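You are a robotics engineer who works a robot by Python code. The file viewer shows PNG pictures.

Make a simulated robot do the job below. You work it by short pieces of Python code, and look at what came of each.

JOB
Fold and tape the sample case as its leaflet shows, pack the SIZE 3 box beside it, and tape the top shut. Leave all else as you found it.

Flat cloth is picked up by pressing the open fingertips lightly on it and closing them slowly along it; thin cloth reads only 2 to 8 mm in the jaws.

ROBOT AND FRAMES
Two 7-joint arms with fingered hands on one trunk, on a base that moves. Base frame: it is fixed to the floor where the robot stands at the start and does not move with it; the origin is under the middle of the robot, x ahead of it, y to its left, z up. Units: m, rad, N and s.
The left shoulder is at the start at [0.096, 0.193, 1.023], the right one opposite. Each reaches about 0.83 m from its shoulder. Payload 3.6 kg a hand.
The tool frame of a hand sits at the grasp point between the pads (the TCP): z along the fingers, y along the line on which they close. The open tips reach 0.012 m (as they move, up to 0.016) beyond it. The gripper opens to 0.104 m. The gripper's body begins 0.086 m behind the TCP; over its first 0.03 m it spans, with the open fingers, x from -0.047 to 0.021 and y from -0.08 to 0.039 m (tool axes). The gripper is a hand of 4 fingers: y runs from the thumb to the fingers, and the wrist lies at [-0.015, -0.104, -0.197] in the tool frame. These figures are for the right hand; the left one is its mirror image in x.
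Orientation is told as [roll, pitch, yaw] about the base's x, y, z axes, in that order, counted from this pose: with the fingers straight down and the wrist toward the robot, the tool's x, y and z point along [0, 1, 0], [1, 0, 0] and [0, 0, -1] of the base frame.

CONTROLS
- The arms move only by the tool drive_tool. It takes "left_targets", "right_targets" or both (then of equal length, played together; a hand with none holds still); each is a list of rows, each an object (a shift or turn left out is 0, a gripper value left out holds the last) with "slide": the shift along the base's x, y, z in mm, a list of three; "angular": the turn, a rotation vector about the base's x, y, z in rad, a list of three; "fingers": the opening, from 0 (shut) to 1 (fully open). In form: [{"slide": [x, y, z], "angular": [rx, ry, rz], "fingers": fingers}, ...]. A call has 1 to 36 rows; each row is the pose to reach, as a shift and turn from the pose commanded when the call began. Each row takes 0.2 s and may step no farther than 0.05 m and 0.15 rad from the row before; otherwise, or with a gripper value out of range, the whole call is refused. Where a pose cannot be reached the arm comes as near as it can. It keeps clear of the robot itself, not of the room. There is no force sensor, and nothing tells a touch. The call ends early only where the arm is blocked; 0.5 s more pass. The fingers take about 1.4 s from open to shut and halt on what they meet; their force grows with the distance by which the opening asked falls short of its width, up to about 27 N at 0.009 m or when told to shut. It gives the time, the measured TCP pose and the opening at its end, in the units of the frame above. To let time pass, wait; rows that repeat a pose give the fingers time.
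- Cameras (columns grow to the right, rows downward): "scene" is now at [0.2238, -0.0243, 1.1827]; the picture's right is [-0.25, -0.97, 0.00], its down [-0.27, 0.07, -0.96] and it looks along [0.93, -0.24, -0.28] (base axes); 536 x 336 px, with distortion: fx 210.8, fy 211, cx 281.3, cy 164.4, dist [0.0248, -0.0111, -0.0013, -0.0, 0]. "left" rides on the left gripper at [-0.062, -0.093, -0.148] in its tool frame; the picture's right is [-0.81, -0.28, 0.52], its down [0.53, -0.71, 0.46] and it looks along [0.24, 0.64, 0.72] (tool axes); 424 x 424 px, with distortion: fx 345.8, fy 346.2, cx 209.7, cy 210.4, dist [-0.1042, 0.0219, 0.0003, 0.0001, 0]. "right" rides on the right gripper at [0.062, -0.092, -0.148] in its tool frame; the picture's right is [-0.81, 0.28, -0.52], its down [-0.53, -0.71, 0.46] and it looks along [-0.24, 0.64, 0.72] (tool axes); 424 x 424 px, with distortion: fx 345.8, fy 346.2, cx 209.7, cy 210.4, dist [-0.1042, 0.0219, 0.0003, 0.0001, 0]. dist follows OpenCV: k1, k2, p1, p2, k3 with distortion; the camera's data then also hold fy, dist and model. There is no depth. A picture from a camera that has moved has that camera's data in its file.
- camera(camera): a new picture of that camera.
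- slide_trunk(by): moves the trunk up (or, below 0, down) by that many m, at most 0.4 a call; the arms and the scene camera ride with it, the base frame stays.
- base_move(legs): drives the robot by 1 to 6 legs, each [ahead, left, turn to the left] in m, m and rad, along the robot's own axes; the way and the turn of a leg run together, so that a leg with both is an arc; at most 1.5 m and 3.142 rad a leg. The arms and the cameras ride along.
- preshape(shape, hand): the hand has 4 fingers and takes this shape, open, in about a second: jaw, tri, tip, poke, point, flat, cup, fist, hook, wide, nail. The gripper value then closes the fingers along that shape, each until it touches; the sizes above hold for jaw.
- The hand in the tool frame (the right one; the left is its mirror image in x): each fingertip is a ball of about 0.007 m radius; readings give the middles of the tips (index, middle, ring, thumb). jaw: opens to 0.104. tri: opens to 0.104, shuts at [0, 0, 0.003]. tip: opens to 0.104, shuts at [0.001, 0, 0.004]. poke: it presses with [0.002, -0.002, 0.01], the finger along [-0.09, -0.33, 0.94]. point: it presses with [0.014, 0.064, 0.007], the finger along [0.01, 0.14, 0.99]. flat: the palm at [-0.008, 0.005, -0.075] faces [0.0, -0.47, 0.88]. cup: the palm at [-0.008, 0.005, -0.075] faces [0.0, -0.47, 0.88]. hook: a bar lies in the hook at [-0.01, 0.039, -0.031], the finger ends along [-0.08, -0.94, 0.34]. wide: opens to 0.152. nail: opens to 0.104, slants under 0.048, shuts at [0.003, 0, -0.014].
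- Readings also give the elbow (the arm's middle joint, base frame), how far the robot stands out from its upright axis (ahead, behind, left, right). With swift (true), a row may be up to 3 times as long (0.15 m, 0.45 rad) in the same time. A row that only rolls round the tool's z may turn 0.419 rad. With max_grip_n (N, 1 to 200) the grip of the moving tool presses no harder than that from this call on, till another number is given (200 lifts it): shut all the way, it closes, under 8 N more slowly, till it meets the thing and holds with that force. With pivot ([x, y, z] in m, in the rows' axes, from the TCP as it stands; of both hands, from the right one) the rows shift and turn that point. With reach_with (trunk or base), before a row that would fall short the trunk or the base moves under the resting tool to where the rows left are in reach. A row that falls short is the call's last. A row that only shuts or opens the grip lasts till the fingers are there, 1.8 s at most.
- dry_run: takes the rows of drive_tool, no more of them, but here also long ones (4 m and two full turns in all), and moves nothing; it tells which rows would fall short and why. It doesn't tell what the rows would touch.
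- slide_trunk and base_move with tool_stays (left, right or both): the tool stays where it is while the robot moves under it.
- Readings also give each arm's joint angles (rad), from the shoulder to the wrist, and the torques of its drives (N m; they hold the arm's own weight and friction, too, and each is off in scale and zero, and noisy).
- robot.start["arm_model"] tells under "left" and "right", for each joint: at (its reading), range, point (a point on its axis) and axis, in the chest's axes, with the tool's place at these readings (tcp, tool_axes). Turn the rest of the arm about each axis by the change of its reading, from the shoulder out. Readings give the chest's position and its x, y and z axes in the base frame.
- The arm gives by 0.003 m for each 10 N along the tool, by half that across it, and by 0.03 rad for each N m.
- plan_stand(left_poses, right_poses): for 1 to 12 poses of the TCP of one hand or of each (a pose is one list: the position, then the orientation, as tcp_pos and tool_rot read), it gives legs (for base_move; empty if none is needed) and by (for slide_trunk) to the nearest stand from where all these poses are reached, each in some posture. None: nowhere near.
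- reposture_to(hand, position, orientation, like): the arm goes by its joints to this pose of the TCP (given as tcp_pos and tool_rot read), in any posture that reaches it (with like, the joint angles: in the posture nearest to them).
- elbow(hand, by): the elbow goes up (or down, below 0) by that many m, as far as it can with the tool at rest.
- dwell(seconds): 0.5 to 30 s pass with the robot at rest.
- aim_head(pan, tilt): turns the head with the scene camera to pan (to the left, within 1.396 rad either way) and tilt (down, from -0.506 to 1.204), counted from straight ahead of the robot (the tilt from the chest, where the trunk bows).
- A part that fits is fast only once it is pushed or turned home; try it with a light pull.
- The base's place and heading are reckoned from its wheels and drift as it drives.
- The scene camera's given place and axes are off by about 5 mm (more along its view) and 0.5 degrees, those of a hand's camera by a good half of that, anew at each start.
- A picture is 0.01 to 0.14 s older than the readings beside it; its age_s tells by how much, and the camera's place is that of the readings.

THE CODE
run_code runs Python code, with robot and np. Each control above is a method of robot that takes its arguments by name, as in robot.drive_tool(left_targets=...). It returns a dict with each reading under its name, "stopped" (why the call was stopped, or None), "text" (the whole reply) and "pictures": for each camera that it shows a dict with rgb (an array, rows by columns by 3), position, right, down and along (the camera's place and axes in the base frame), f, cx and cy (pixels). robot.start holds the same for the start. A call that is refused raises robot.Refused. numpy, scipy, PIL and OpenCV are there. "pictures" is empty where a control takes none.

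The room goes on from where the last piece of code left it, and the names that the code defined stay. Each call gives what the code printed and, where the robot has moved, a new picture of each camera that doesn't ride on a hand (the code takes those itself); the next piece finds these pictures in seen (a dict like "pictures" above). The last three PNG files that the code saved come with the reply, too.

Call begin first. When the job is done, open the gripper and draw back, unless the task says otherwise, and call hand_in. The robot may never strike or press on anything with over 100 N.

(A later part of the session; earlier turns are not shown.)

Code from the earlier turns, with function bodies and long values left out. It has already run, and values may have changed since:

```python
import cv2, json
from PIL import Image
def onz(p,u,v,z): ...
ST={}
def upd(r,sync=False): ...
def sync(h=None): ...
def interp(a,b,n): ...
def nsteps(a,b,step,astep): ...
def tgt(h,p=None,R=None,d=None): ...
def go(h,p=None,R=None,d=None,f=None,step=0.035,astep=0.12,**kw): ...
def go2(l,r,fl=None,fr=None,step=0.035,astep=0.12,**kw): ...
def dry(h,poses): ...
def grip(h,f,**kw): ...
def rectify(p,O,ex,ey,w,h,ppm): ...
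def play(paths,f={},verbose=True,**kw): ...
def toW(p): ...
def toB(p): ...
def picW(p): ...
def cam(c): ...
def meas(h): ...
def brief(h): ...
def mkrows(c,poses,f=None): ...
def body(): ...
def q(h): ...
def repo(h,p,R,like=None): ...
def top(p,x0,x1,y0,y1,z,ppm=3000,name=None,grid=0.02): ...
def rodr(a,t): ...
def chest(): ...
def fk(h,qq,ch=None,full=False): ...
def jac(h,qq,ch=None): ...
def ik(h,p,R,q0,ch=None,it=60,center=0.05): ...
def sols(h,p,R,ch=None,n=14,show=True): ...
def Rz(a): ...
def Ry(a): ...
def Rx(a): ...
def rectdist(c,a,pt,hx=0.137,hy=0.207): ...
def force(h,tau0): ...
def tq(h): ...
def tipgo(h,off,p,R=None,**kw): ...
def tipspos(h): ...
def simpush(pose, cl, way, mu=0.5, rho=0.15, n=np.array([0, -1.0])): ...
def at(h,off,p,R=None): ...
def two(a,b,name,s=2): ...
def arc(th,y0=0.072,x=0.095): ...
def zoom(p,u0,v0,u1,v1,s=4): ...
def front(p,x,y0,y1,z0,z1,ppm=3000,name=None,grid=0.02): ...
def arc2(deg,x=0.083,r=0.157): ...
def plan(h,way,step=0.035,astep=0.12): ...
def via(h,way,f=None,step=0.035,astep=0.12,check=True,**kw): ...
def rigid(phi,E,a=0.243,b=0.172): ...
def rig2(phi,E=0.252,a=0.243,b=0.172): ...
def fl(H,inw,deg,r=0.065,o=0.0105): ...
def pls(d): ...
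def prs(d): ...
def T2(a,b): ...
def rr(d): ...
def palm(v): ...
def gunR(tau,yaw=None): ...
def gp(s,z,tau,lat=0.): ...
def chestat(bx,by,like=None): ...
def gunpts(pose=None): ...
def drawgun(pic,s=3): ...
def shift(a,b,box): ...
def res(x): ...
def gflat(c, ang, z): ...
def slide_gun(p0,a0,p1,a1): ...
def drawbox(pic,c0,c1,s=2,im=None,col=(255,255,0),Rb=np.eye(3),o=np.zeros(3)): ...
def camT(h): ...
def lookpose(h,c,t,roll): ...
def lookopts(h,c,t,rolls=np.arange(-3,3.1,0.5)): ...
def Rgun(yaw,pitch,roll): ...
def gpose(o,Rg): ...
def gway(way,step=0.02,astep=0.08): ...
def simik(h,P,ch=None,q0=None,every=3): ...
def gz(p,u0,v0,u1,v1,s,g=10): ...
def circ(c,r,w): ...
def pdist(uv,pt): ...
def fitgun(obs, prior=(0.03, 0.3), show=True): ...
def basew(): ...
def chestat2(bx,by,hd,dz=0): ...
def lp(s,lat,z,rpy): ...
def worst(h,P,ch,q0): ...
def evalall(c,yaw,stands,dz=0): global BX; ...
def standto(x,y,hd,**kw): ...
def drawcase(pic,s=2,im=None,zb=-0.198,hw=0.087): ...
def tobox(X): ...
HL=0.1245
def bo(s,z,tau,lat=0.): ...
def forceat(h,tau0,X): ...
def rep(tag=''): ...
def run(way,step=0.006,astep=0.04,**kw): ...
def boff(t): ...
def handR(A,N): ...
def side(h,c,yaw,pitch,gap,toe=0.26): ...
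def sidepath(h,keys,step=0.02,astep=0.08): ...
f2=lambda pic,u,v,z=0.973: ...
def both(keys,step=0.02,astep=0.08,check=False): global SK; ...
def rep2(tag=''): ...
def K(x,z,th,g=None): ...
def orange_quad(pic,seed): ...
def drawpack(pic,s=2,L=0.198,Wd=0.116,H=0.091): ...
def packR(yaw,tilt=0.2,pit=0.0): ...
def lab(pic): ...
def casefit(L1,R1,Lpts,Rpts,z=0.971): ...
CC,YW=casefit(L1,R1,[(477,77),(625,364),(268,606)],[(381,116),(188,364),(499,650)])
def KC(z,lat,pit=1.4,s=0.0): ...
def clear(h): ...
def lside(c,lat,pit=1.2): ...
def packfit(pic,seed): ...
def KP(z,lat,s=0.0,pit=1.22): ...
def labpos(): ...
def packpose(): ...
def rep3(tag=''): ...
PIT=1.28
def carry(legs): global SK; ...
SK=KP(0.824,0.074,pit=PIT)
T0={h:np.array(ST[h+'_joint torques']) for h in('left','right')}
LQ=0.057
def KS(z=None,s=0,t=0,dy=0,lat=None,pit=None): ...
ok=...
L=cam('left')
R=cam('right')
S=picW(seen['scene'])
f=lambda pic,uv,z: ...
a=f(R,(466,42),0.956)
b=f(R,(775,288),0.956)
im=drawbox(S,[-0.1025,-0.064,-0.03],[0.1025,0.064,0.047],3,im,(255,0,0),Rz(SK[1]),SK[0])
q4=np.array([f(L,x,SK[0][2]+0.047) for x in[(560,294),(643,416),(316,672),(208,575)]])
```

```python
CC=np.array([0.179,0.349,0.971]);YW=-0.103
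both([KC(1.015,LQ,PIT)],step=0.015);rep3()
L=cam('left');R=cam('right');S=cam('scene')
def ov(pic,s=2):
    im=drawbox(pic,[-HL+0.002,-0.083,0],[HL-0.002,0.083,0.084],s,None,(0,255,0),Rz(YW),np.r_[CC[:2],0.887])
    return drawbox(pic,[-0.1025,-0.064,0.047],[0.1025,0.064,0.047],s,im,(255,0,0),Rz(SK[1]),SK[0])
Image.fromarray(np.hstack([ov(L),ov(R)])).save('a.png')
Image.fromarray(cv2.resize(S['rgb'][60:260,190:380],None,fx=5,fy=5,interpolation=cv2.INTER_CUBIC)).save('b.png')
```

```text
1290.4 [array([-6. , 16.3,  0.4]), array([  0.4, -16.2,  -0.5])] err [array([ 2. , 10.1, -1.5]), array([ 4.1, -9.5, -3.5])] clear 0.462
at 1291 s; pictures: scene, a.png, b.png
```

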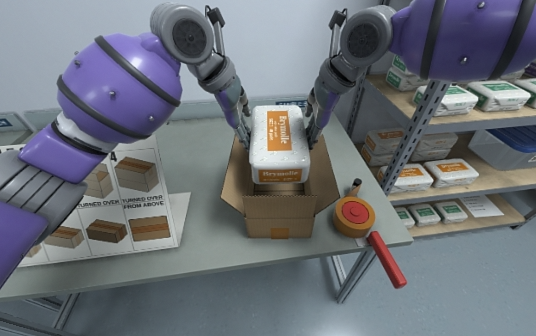

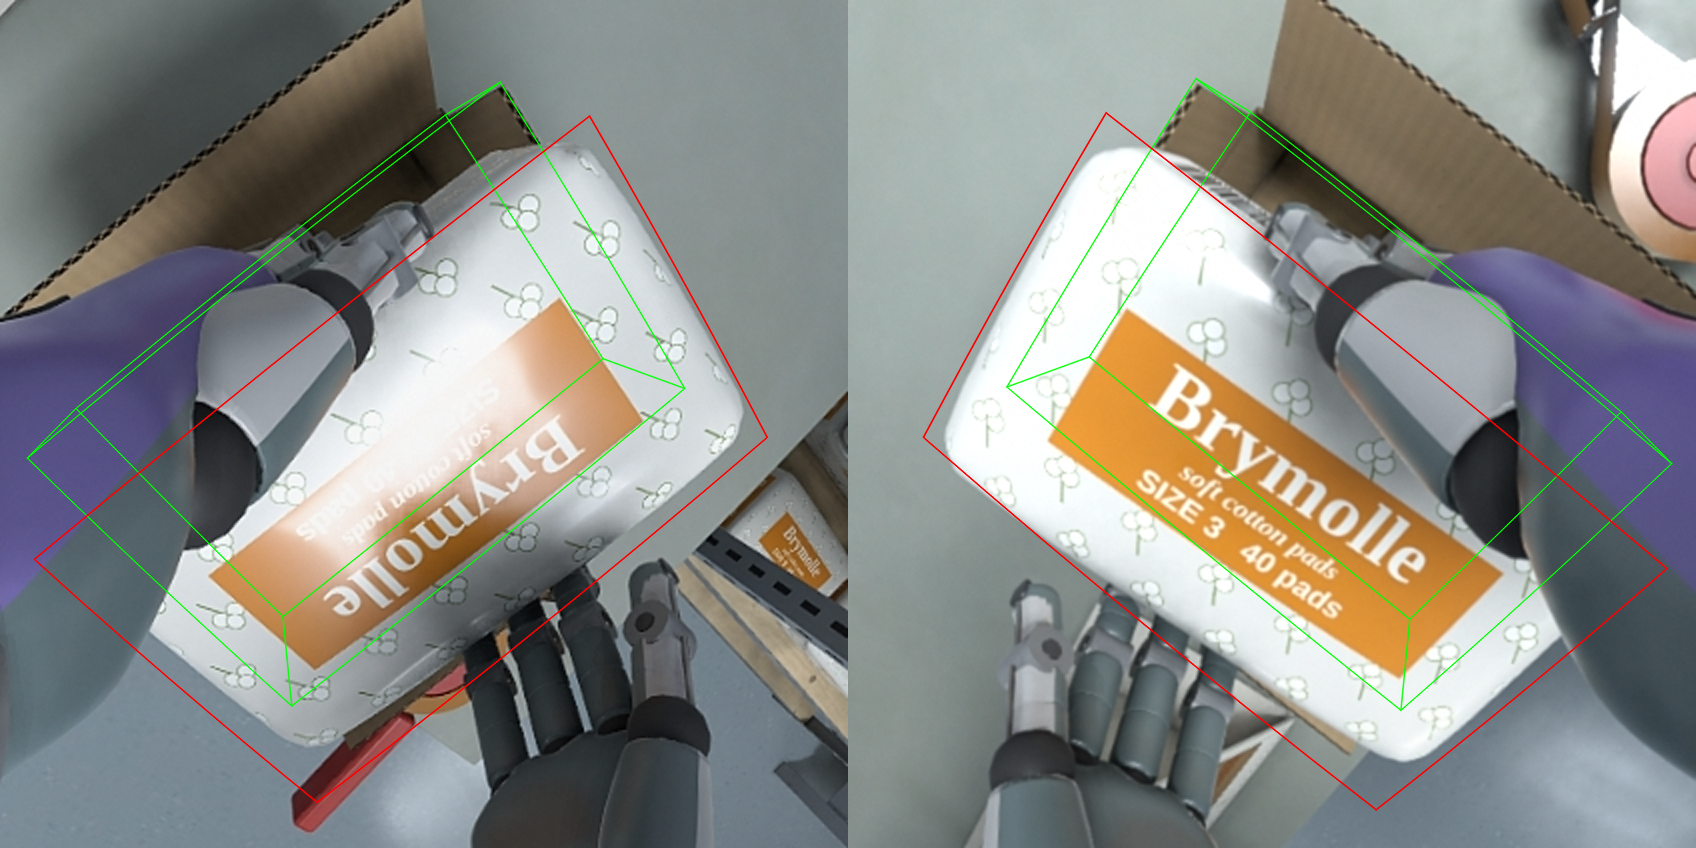

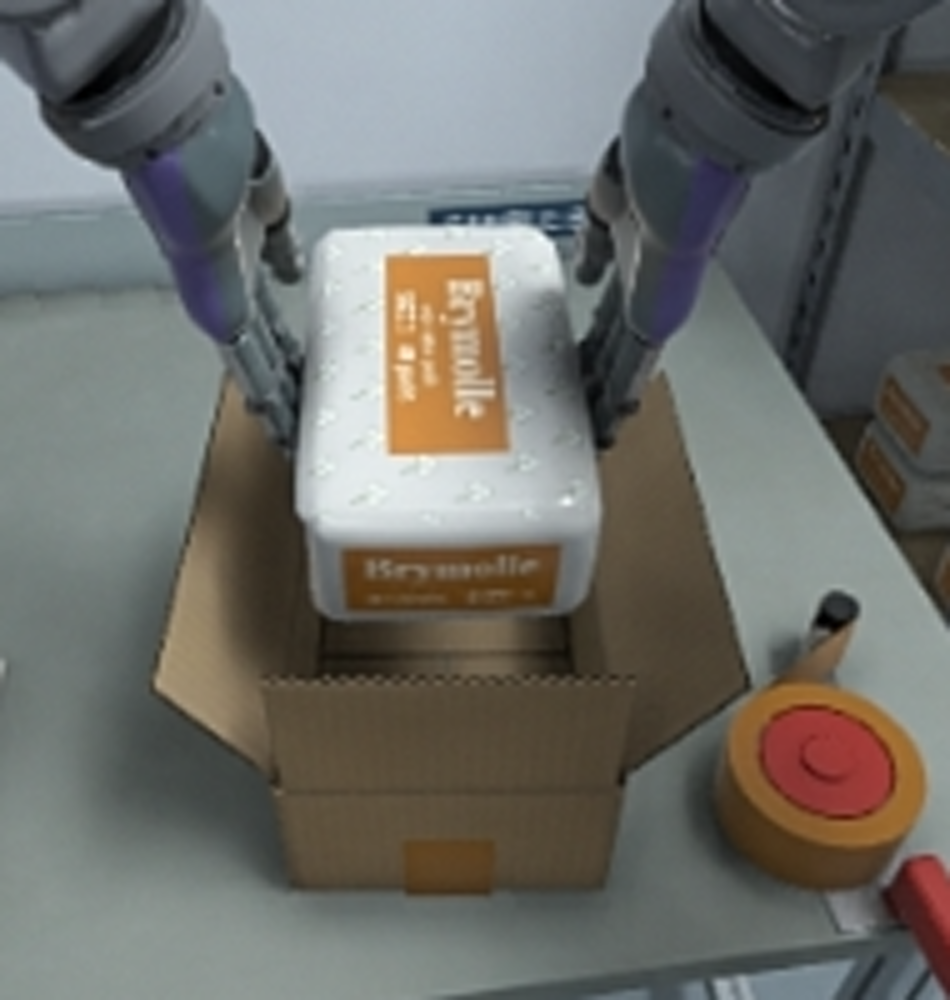

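```python
def F2(): return np.array([forceat(h,T0[h],tipspos(h)[:3].mean(0))@Rz(SK[1]) for h in('left','right')])
for z in (0.975,0.93,0.895,0.875):
    both([KC(z,LQ,PIT)],step=0.012);rep3(str(z))
    if F2()[:,2].sum()>5: break
L=cam('left');R=cam('right');S=cam('scene')
Image.fromarray(np.hstack([ov(L),ov(R)])).save('a.png')
Image.fromarray(cv2.resize(S['rgb'][60:260,190:380],None,fx=5,fy=5,interpolation=cv2.INTER_CUBIC)).save('b.png')
```

```text
0.975 1291.9 [array([-5.7, 16. ,  1.8]), array([  0.1, -15.2,  -0.8])] err [array([ 1.1, 10.4, -2.2]), array([ 3.2, -8.3, -5. ])] clear 0.445
0.93 1293.2 [array([-5.8, 16.4,  2.3]), array([  0. , -16.4,  -0.1])] err [array([-0.2,  9.7, -0.2]), array([ 3.5, -9.6, -5.5])] clear 0.429
0.895 1294.3 [array([-5.9, 16.2,  3.6]), array([ -0.3, -16. ,   0. ])] err [array([ 0.2, 10.5, -2.1]), array([ 3.3, -9. , -4.5])] clear 0.42
0.875 1295.2 [array([-4.3, 13.8,  5.9]), array([  0.8, -14.4,   1.4])] err [array([ 1.1, 10.7, -0.7]), array([ 4. , -9. , -2.4])] clear 0.416
at 1295 s; pictures: scene, a.png, b.png
```

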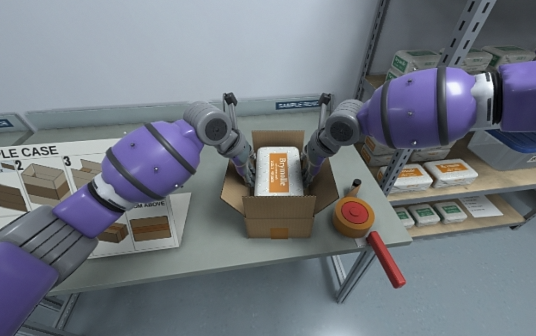

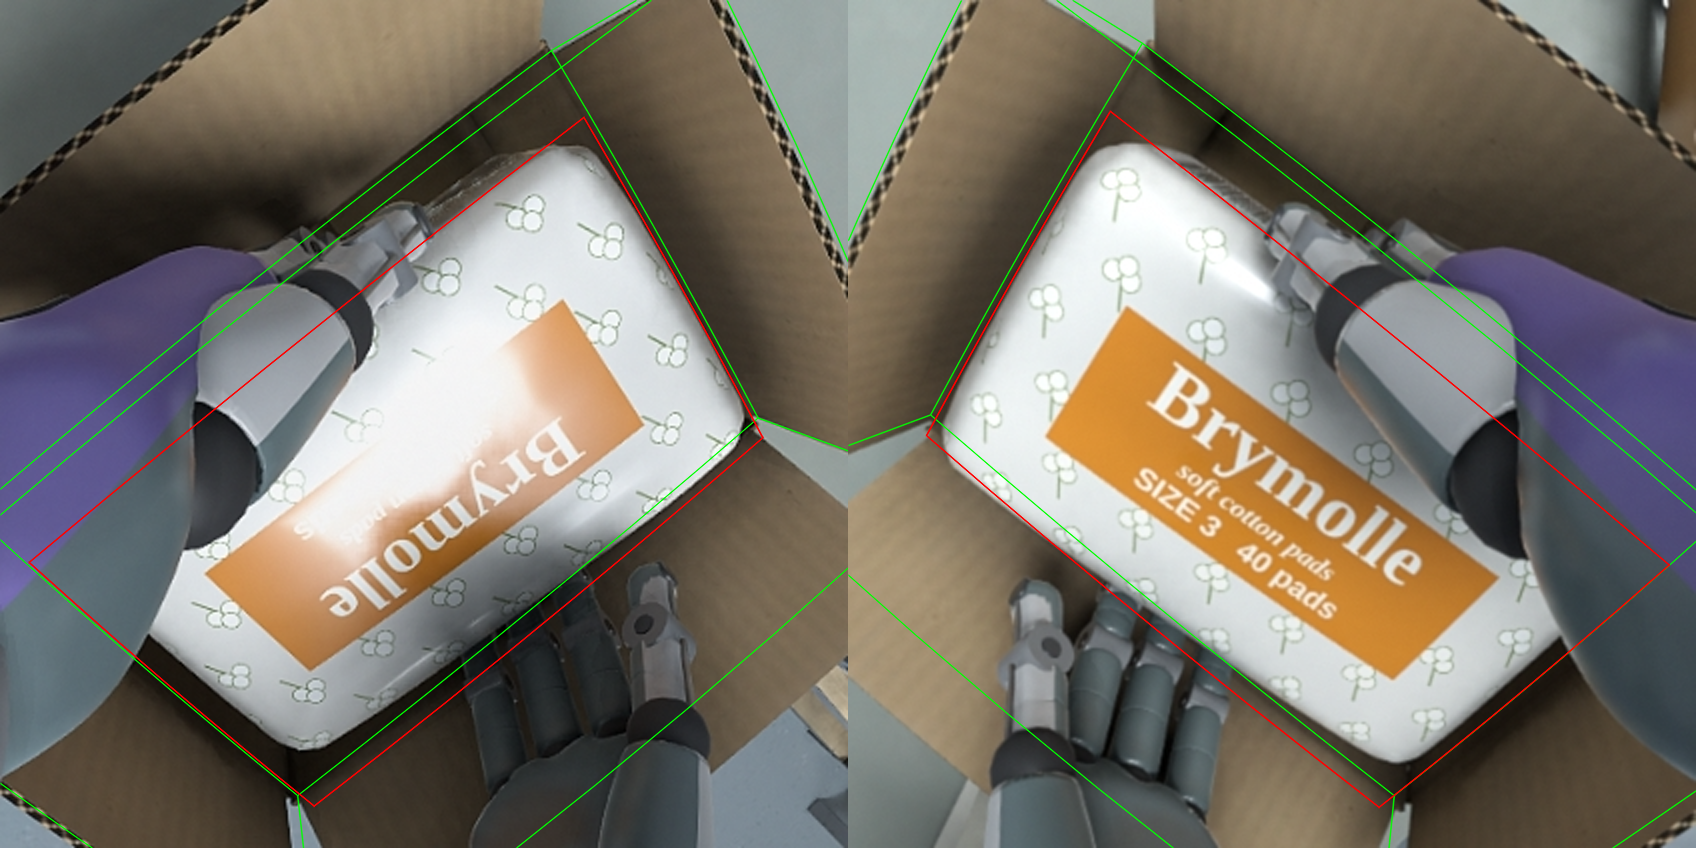

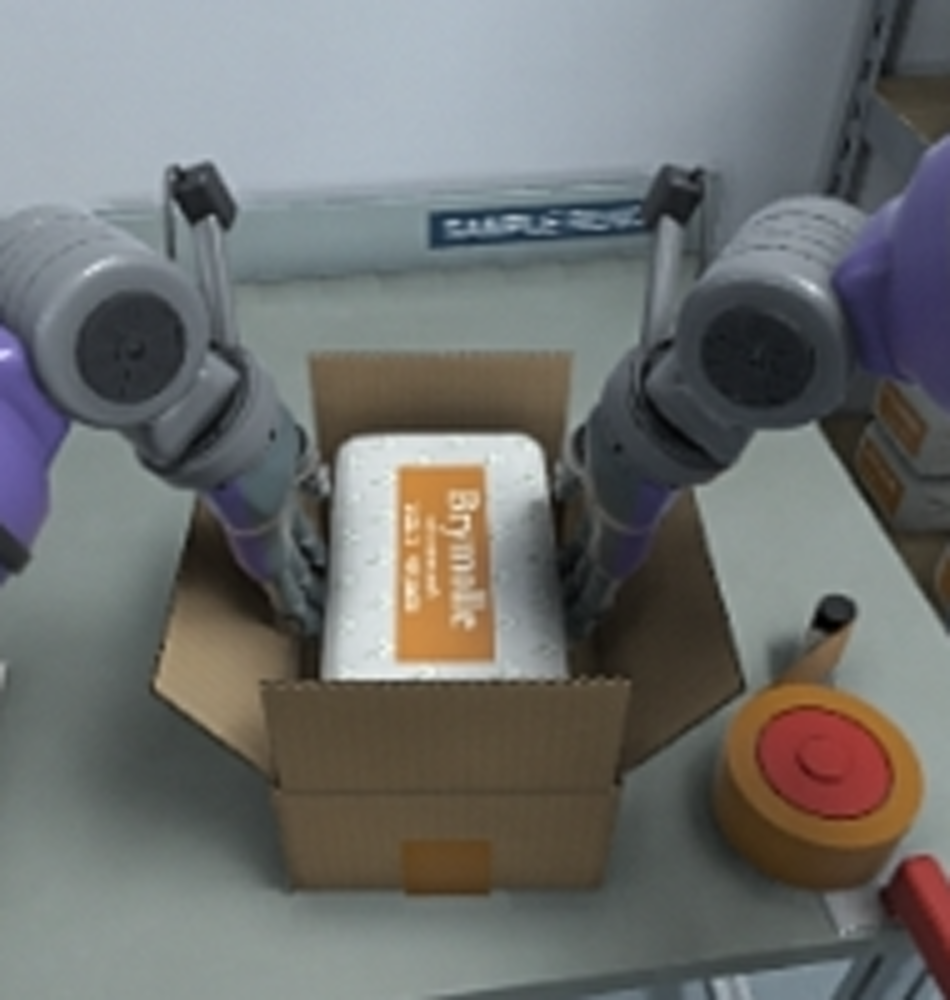

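```python
for z in (0.869,0.863,0.857,0.851,0.845,0.839):
    both([KC(z,LQ,PIT)],step=0.006);rep3(str(z))
    if F2()[:,2].sum()>14: break
for h in('left','right'): print(((tipspos(h)-SK[0])@Rz(SK[1])*1000).round(1).tolist())
L=cam('left');R=cam('right');S=cam('scene')
Image.fromarray(np.hstack([ov(L),ov(R)])).save('a.png')
Image.fromarray(cv2.resize(S['rgb'][60:260,190:380],None,fx=5,fy=5,interpolation=cv2.INTER_CUBIC)).save('b.png')
```

```text
0.869 1296.1 [array([-4.6, 14.4,  6.7]), array([ -0.1, -13.4,   2.5])] err [array([ 1. , 10.2, -0.4]), array([ 3.7, -8.6, -2.2])] clear 0.413
0.863 1297.1 [array([-5. , 10.6, 15. ]), array([ -1.5, -10. ,  11.5])] err [array([1. , 6.8, 4. ]), array([ 2.3, -6.1,  1. ])] clear 0.41
[[20.9, 70.5, 18.9], [3.3, 69.5, 1.5], [-20.5, 69.3, 3.7], [33.8, 70.6, 70.3]]
[[21.4, -69.0, 14.7], [3.0, -69.4, -0.9], [-20.4, -69.2, 1.3], [34.9, -67.8, 67.5]]
at 1297 s; pictures: scene, a.png, b.png
```

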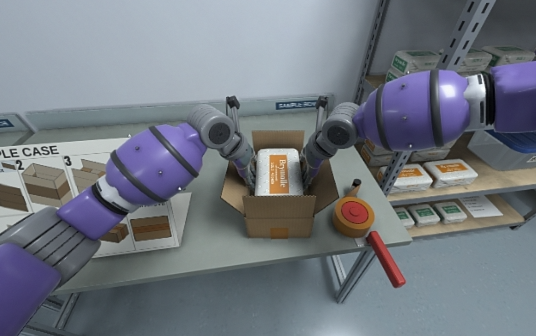

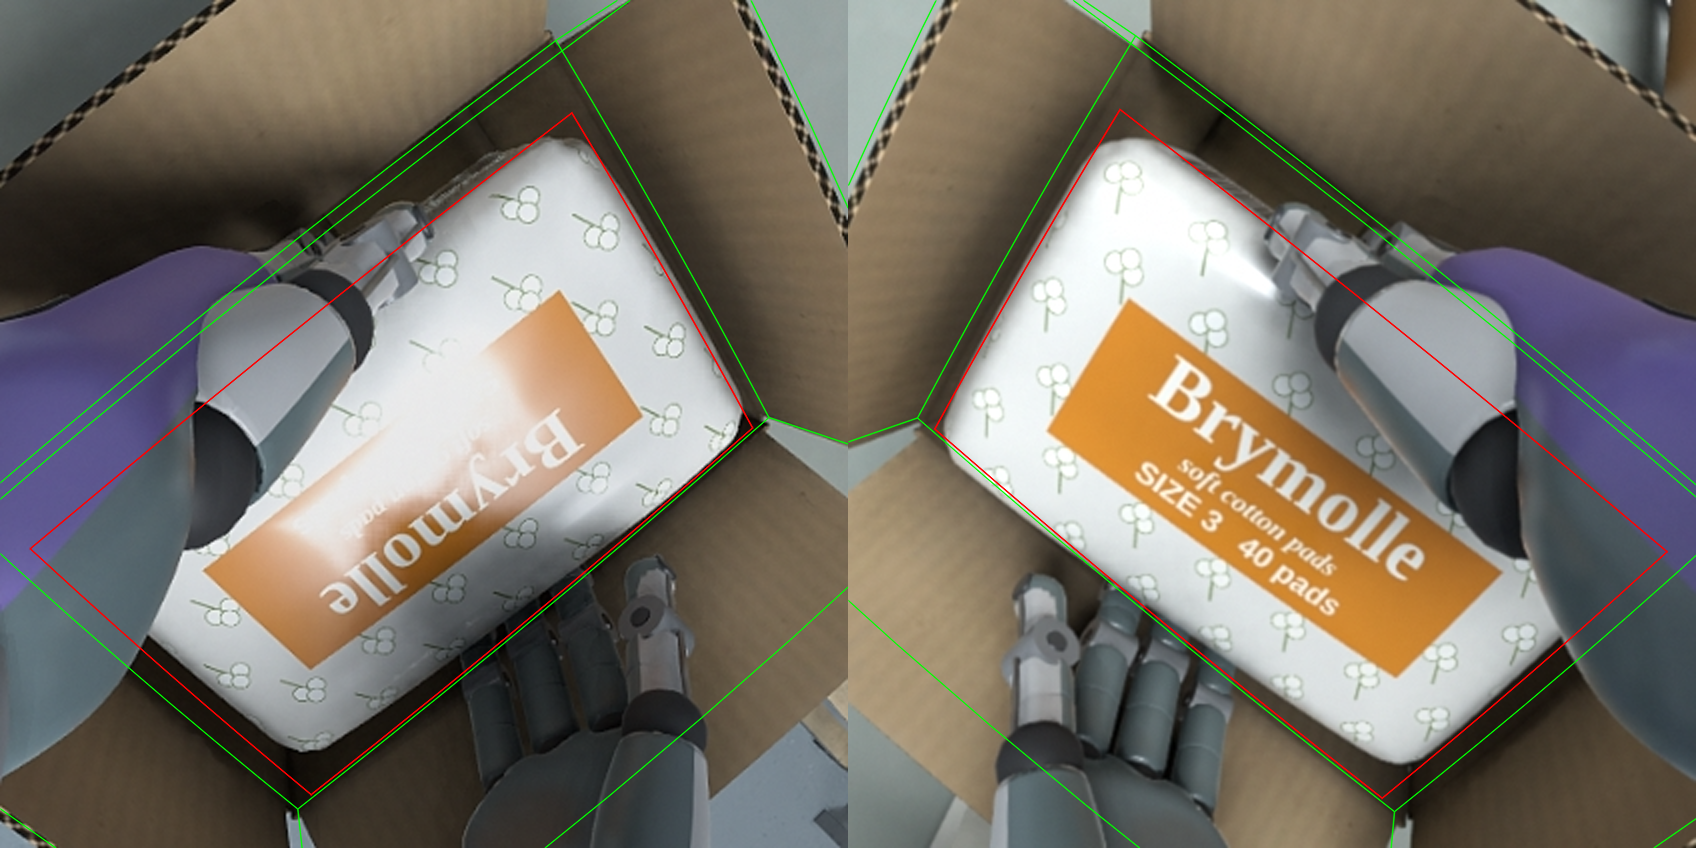

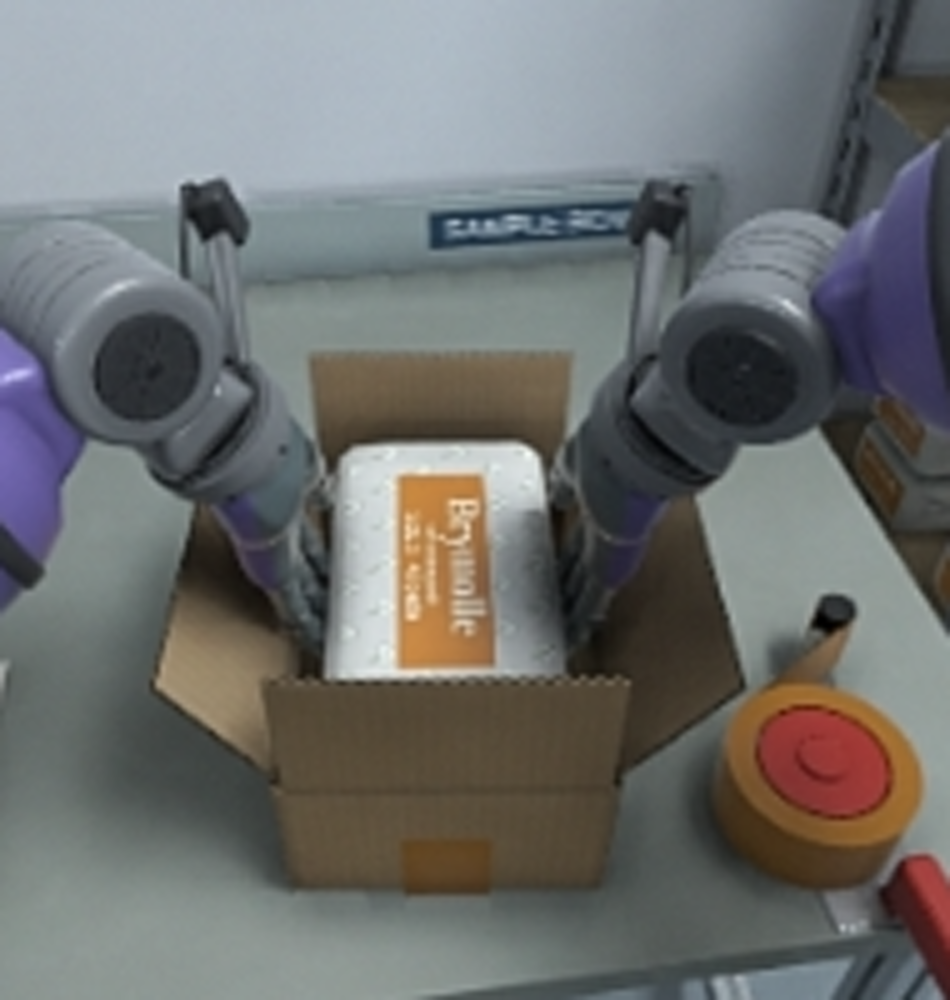

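```python
def packz():
    R=cam('right');b=orange_quad(R,(205,230))
    if len(b)!=4: return None
    best=None
    for z in np.arange(0.85,0.94,0.0005):
        X=np.array([onz(R,*x,z) for x in b]);per=np.linalg.norm(X-np.roll(X,1,0),axis=1).sum()
        e=abs(per-2*(0.137+0.0505))
        if best is None or e<best[0]: best=(e,z)
    return round(best[1],4)
print(packz())
both([KC(0.872,LQ,PIT)],step=0.005);rep3();z0=packz();print(z0)
for lat in np.arange(0.060,0.0705,0.001):
    both([KC(0.872,lat,PIT)]);z=packz();print(round(lat,3),F2().round(1).tolist(),z,ST['t'])
    if z is None or z<z0-0.008: break
L=cam('left');R=cam('right');S=cam('scene')
two(L,R,'a.png')
```

```text
0.915
 1298.0 [array([-5.1, 12.7,  3.1]), array([  0.2, -12.5,  -2.3])] err [array([ 0.2,  8.7, -2.2]), array([ 4.1, -7.7, -4.7])] clear 0.414
0.9165
0.06 [[-4.8, 10.0, 2.3], [-0.1, -10.1, -2.4]] 0.9175 1298.7
0.061 [[-4.3, 8.8, 2.6], [-0.6, -9.0, -2.1]] 0.917 1299.4
0.062 [[-3.7, 7.4, 1.6], [-1.1, -8.3, -1.5]] 0.917 1300.1
0.063 [[-3.5, 7.0, 2.2], [-0.2, -7.2, -2.5]] 0.9175 1300.8
0.064 [[-3.1, 5.1, 2.1], [-0.5, -5.8, -2.1]] 0.916 1301.5
0.065 [[-3.0, 4.5, 1.8], [0.1, -5.0, -3.3]] 0.9165 1302.2
0.066 [[-3.7, 3.8, 1.4], [0.1, -4.3, -2.5]] 0.9175 1302.9
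0.067 [[-1.6, -0.2, 4.2], [-1.9, -1.2, -3.2]] 0.918 1303.8
0.068 [[-1.5, -0.1, 5.4], [-2.0, -1.2, -1.9]] 0.919 1304.5
0.069 [[-1.0, 0.2, 4.6], [-1.7, -0.8, -2.8]] 0.9185 1305.2
0.07 [[-1.4, -1.4, 6.3], [-1.3, 1.4, -3.3]] 0.9175 1305.9
at 1306 s; pictures: scene, a.png
```

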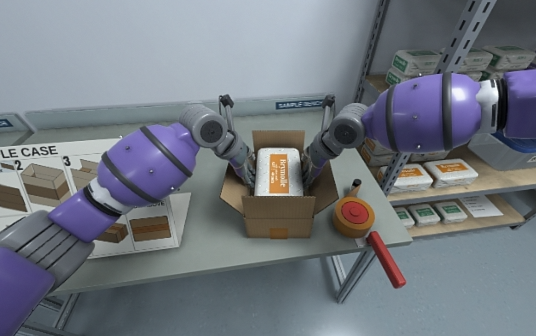

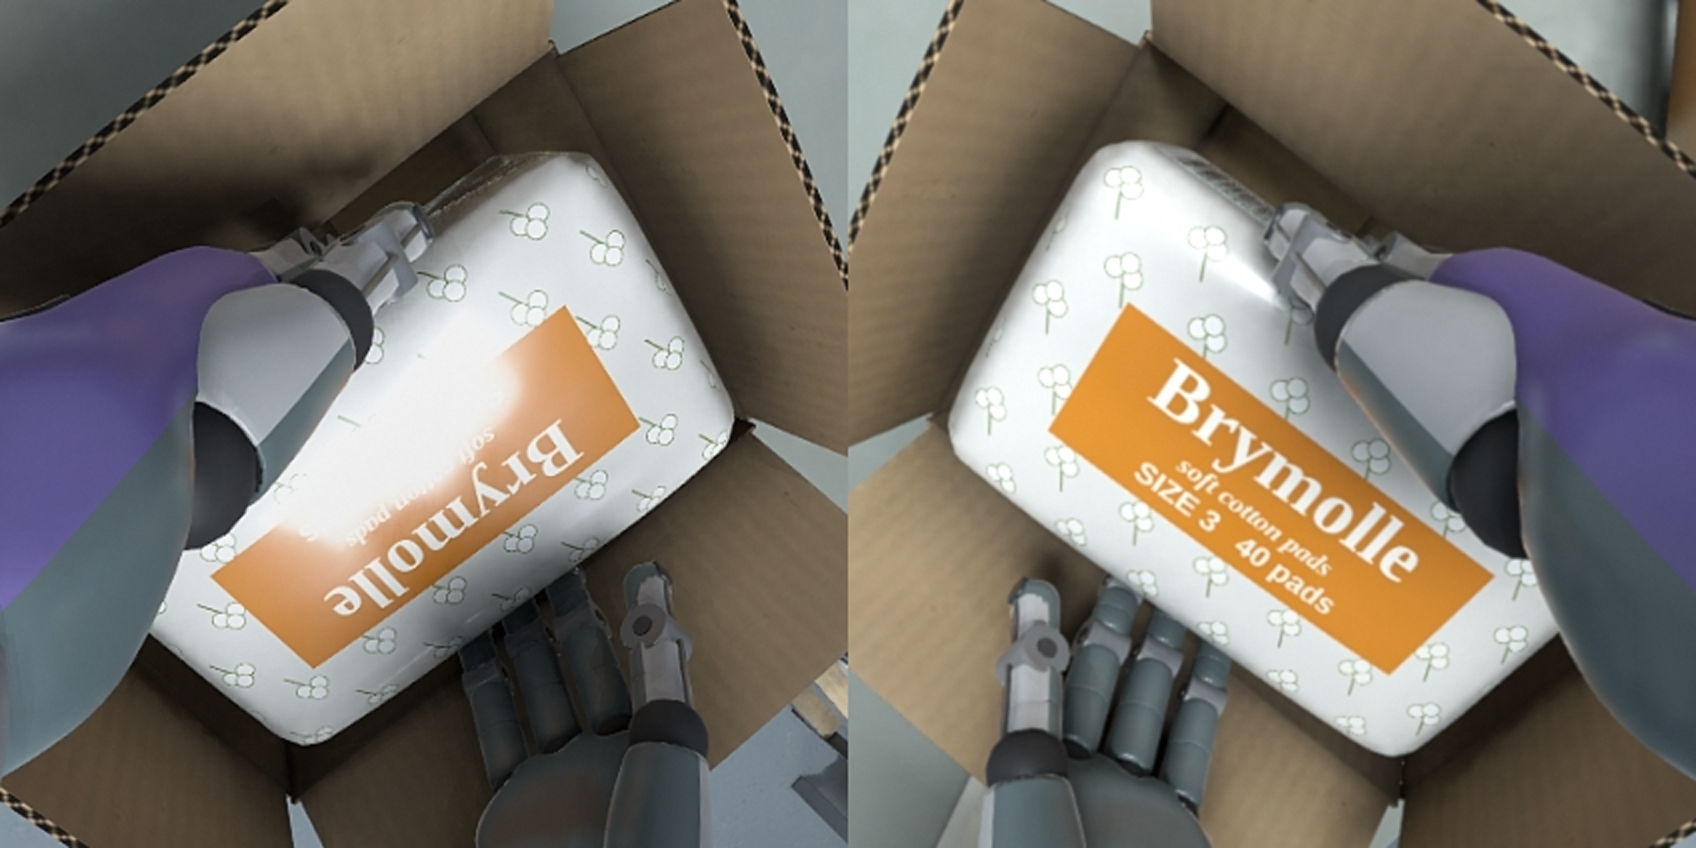

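```python
for z in np.arange(0.8735,0.886,0.0015):
    both([KC(z,0.068,PIT)]);zp=packz();print(round(z,4),F2().round(1).tolist(),zp,ST['t'])
    if zp is None or zp<0.905: break
L=cam('left');R=cam('right');S=cam('scene')
two(L,R,'a.png')
```

```text
0.8735 [[-0.6, -0.3, 3.3], [-0.8, -0.2, -4.2]] 0.918 1306.6
0.875 [[-1.1, -0.5, 1.7], [-0.4, 0.5, -5.1]] 0.919 1307.2
0.8765 [[-1.3, 0.9, 0.4], [-0.4, -1.2, -4.3]] 0.922 1307.9
0.878 [[-1.8, 0.6, 1.1], [-1.0, -1.1, -3.8]] 0.9225 1308.7
0.8795 [[-1.5, 0.4, -0.0], [-0.5, -1.3, -4.1]] 0.9235 1309.4
0.881 [[-1.1, -0.0, 0.1], [-1.0, -1.6, -2.7]] 0.926 1309.9
0.8825 [[-1.7, 0.8, 0.1], [-1.2, -1.9, -1.5]] 0.927 1310.6
0.884 [[-1.6, 1.1, 0.5], [-1.0, -2.6, -1.9]] 0.9285 1311.3
0.8855 [[-1.7, 1.9, 0.4], [-0.4, -2.6, -3.3]] 0.93 1312.0
at 1312 s; pictures: scene, a.png
```

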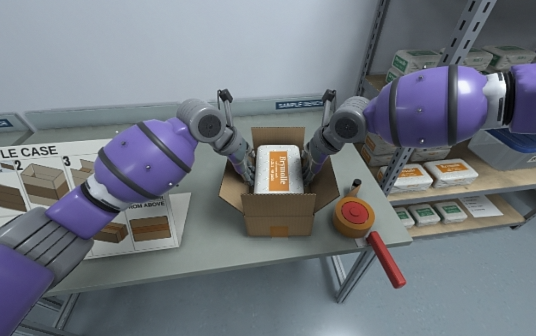

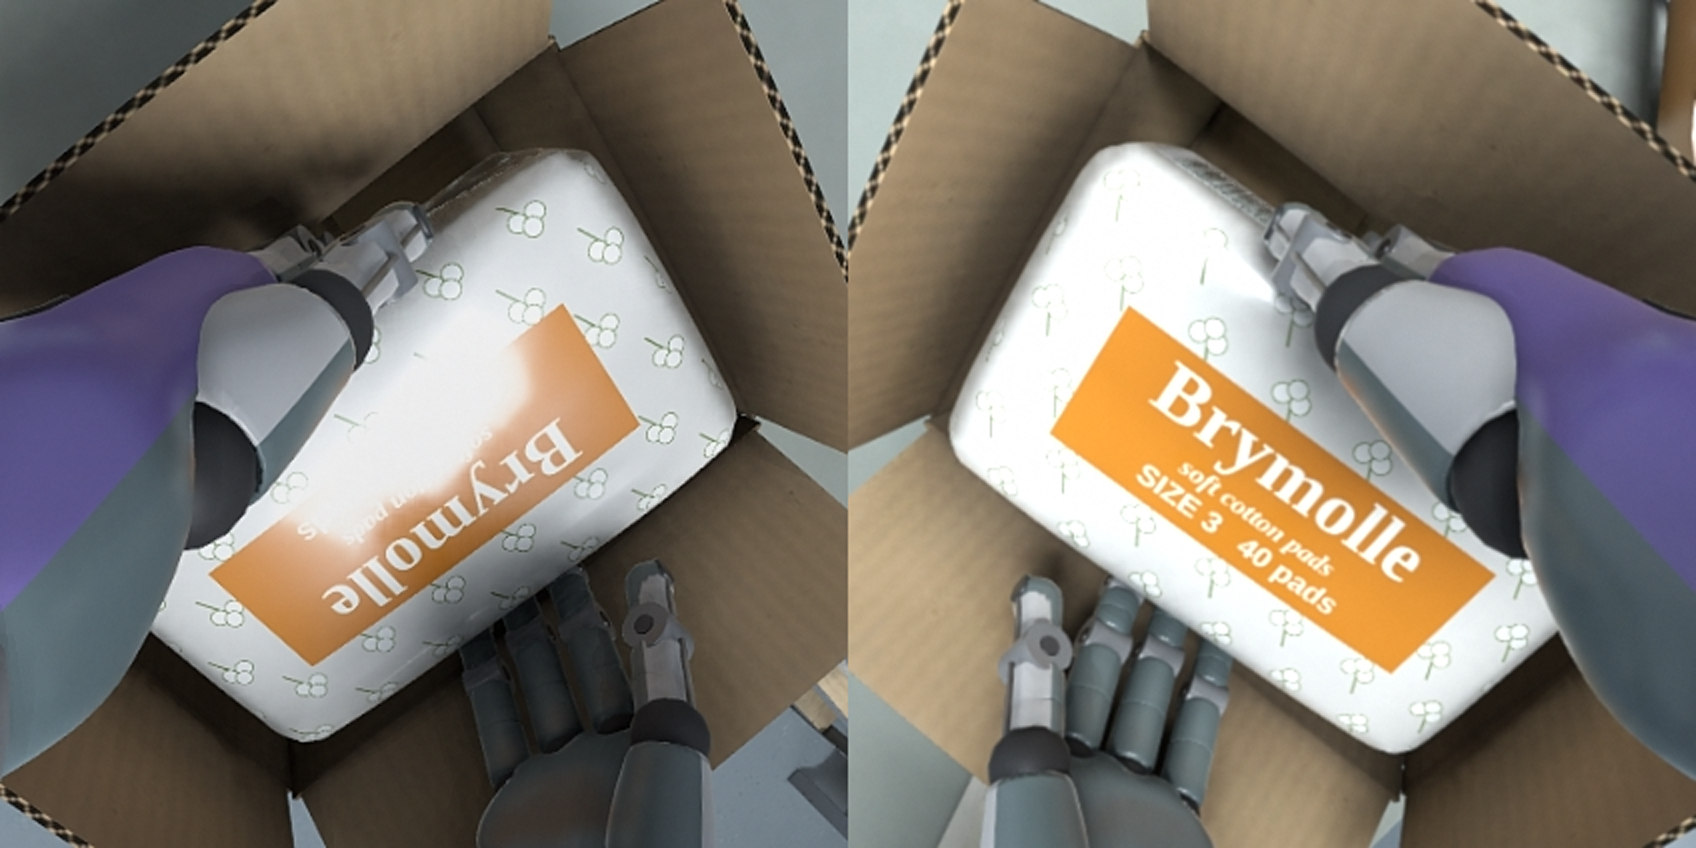

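```python
both([KC(0.875,0.066,PIT)],step=0.004);print(F2().round(1).tolist(),packz())
for toe in (0.02,-0.02,-0.06,-0.10):
    TOE=toe;both([KC(0.875,0.065,PIT)]);print(toe,F2().round(1).tolist(),packz(),[((tipspos(h)-SK[0])@Rz(SK[1])[:,1]*1000).round(1).tolist() for h in('left','right')])
L=cam('left');R=cam('right');S=cam('scene')
two(L,R,'a.png')
Image.fromarray(cv2.resize(S['rgb'][60:260,190:380],None,fx=5,fy=5,interpolation=cv2.INTER_CUBIC)).save('b.png')
```

```text
[[-2.0, 2.5, 2.4], [-0.8, -3.9, -3.3]] 0.92
0.02 [[-2.8, 6.0, 3.2], [0.0, -8.3, -1.0]] 0.9215 [[73.1, 72.2, 73.7, 73.8], [-67.7, -66.7, -67.6, -68.5]]
-0.02 [[-3.2, 7.7, 1.0], [-0.5, -8.1, -2.2]] 0.92 [[71.6, 72.1, 73.1, 72.4], [-66.9, -67.5, -67.5, -67.1]]
-0.06 [[-3.2, 8.7, 0.3], [-0.5, -8.2, -0.4]] 0.919 [[71.2, 71.5, 70.7, 69.4], [-68.3, -69.8, -68.2, -66.1]]
-0.1 [[-3.0, 8.9, 0.9], [-0.9, -8.6, -0.7]] 0.919 [[73.2, 73.2, 73.4, 69.4], [-66.9, -70.4, -68.6, -64.3]]
at 1316 s; pictures: scene, a.png, b.png
```

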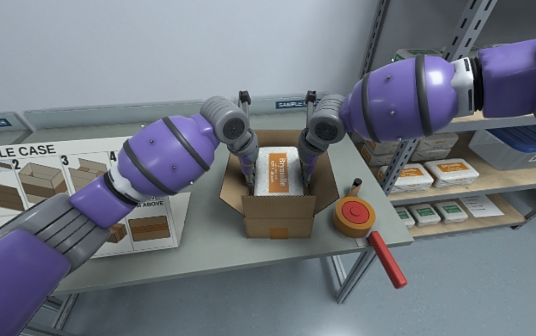

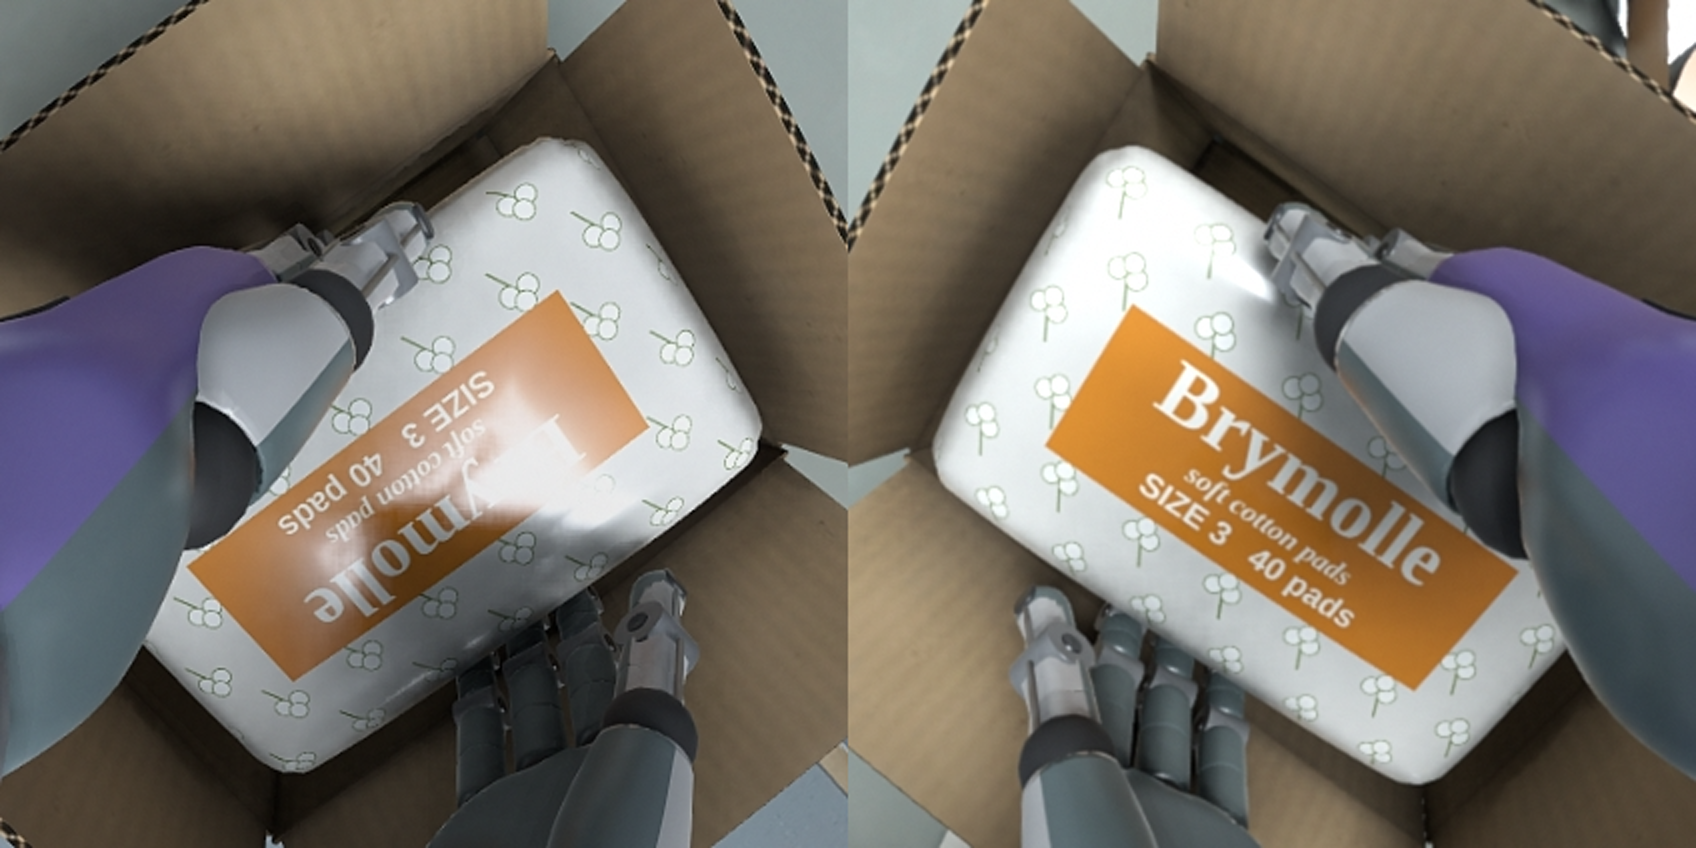

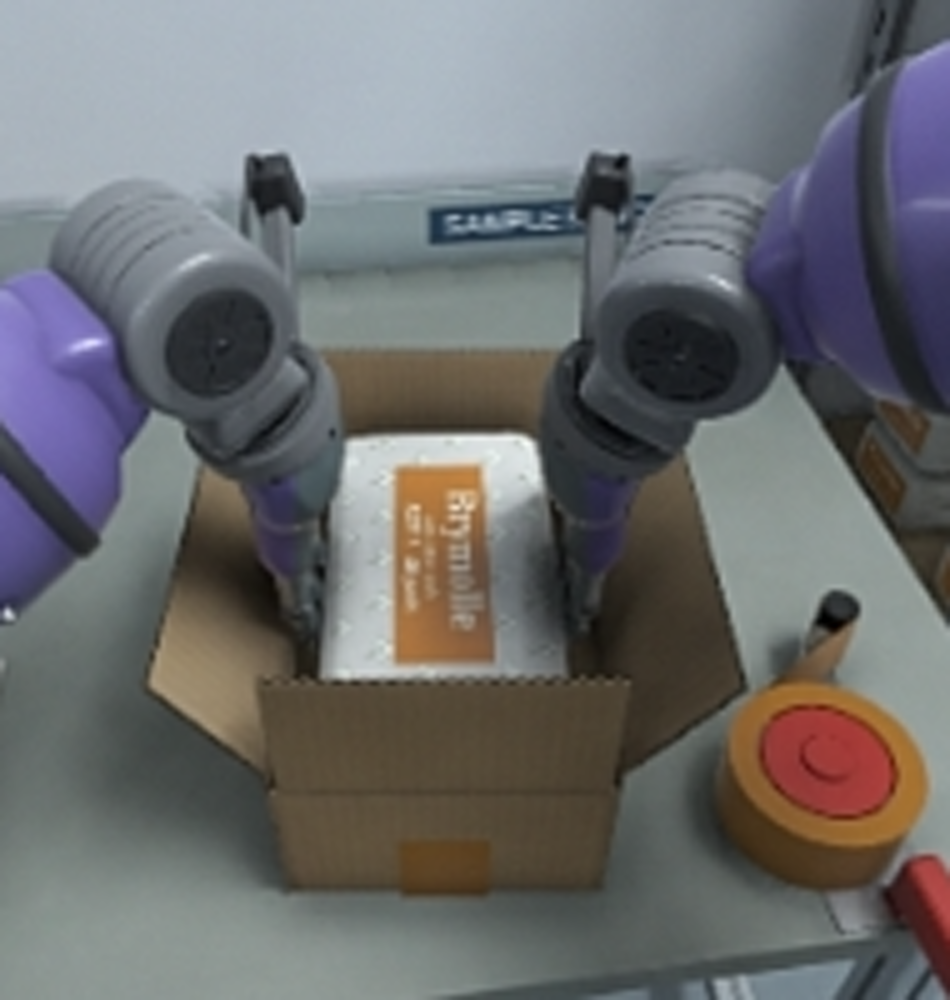

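```python
TOE=-0.14
both([KC(0.875,0.066,PIT)]);f0=F2();print(f0.round(1).tolist())
for z in np.arange(0.871,0.825,-0.004):
    both([KC(z,0.066,PIT)]);f=F2();print(round(z,3),f.round(1).tolist(),packz())
    if f[:,2].sum()>f0[:,2].sum()+7 or (f[0,1]-f[1,1])<(f0[0,1]-f0[1,1])-4: break
L=cam('left');R=cam('right');S=cam('scene')
two(L,R,'a.png')
Image.fromarray(cv2.resize(S['rgb'][60:260,190:380],None,fx=5,fy=5,interpolation=cv2.INTER_CUBIC)).save('b.png')
```

```text
[[-4.1, 9.4, 1.2], [-0.2, -8.1, -2.4]]
0.871 [[-3.7, 6.8, 1.4], [-0.7, -6.5, -0.6]] 0.9115
at 1318 s; pictures: scene, a.png, b.png
```

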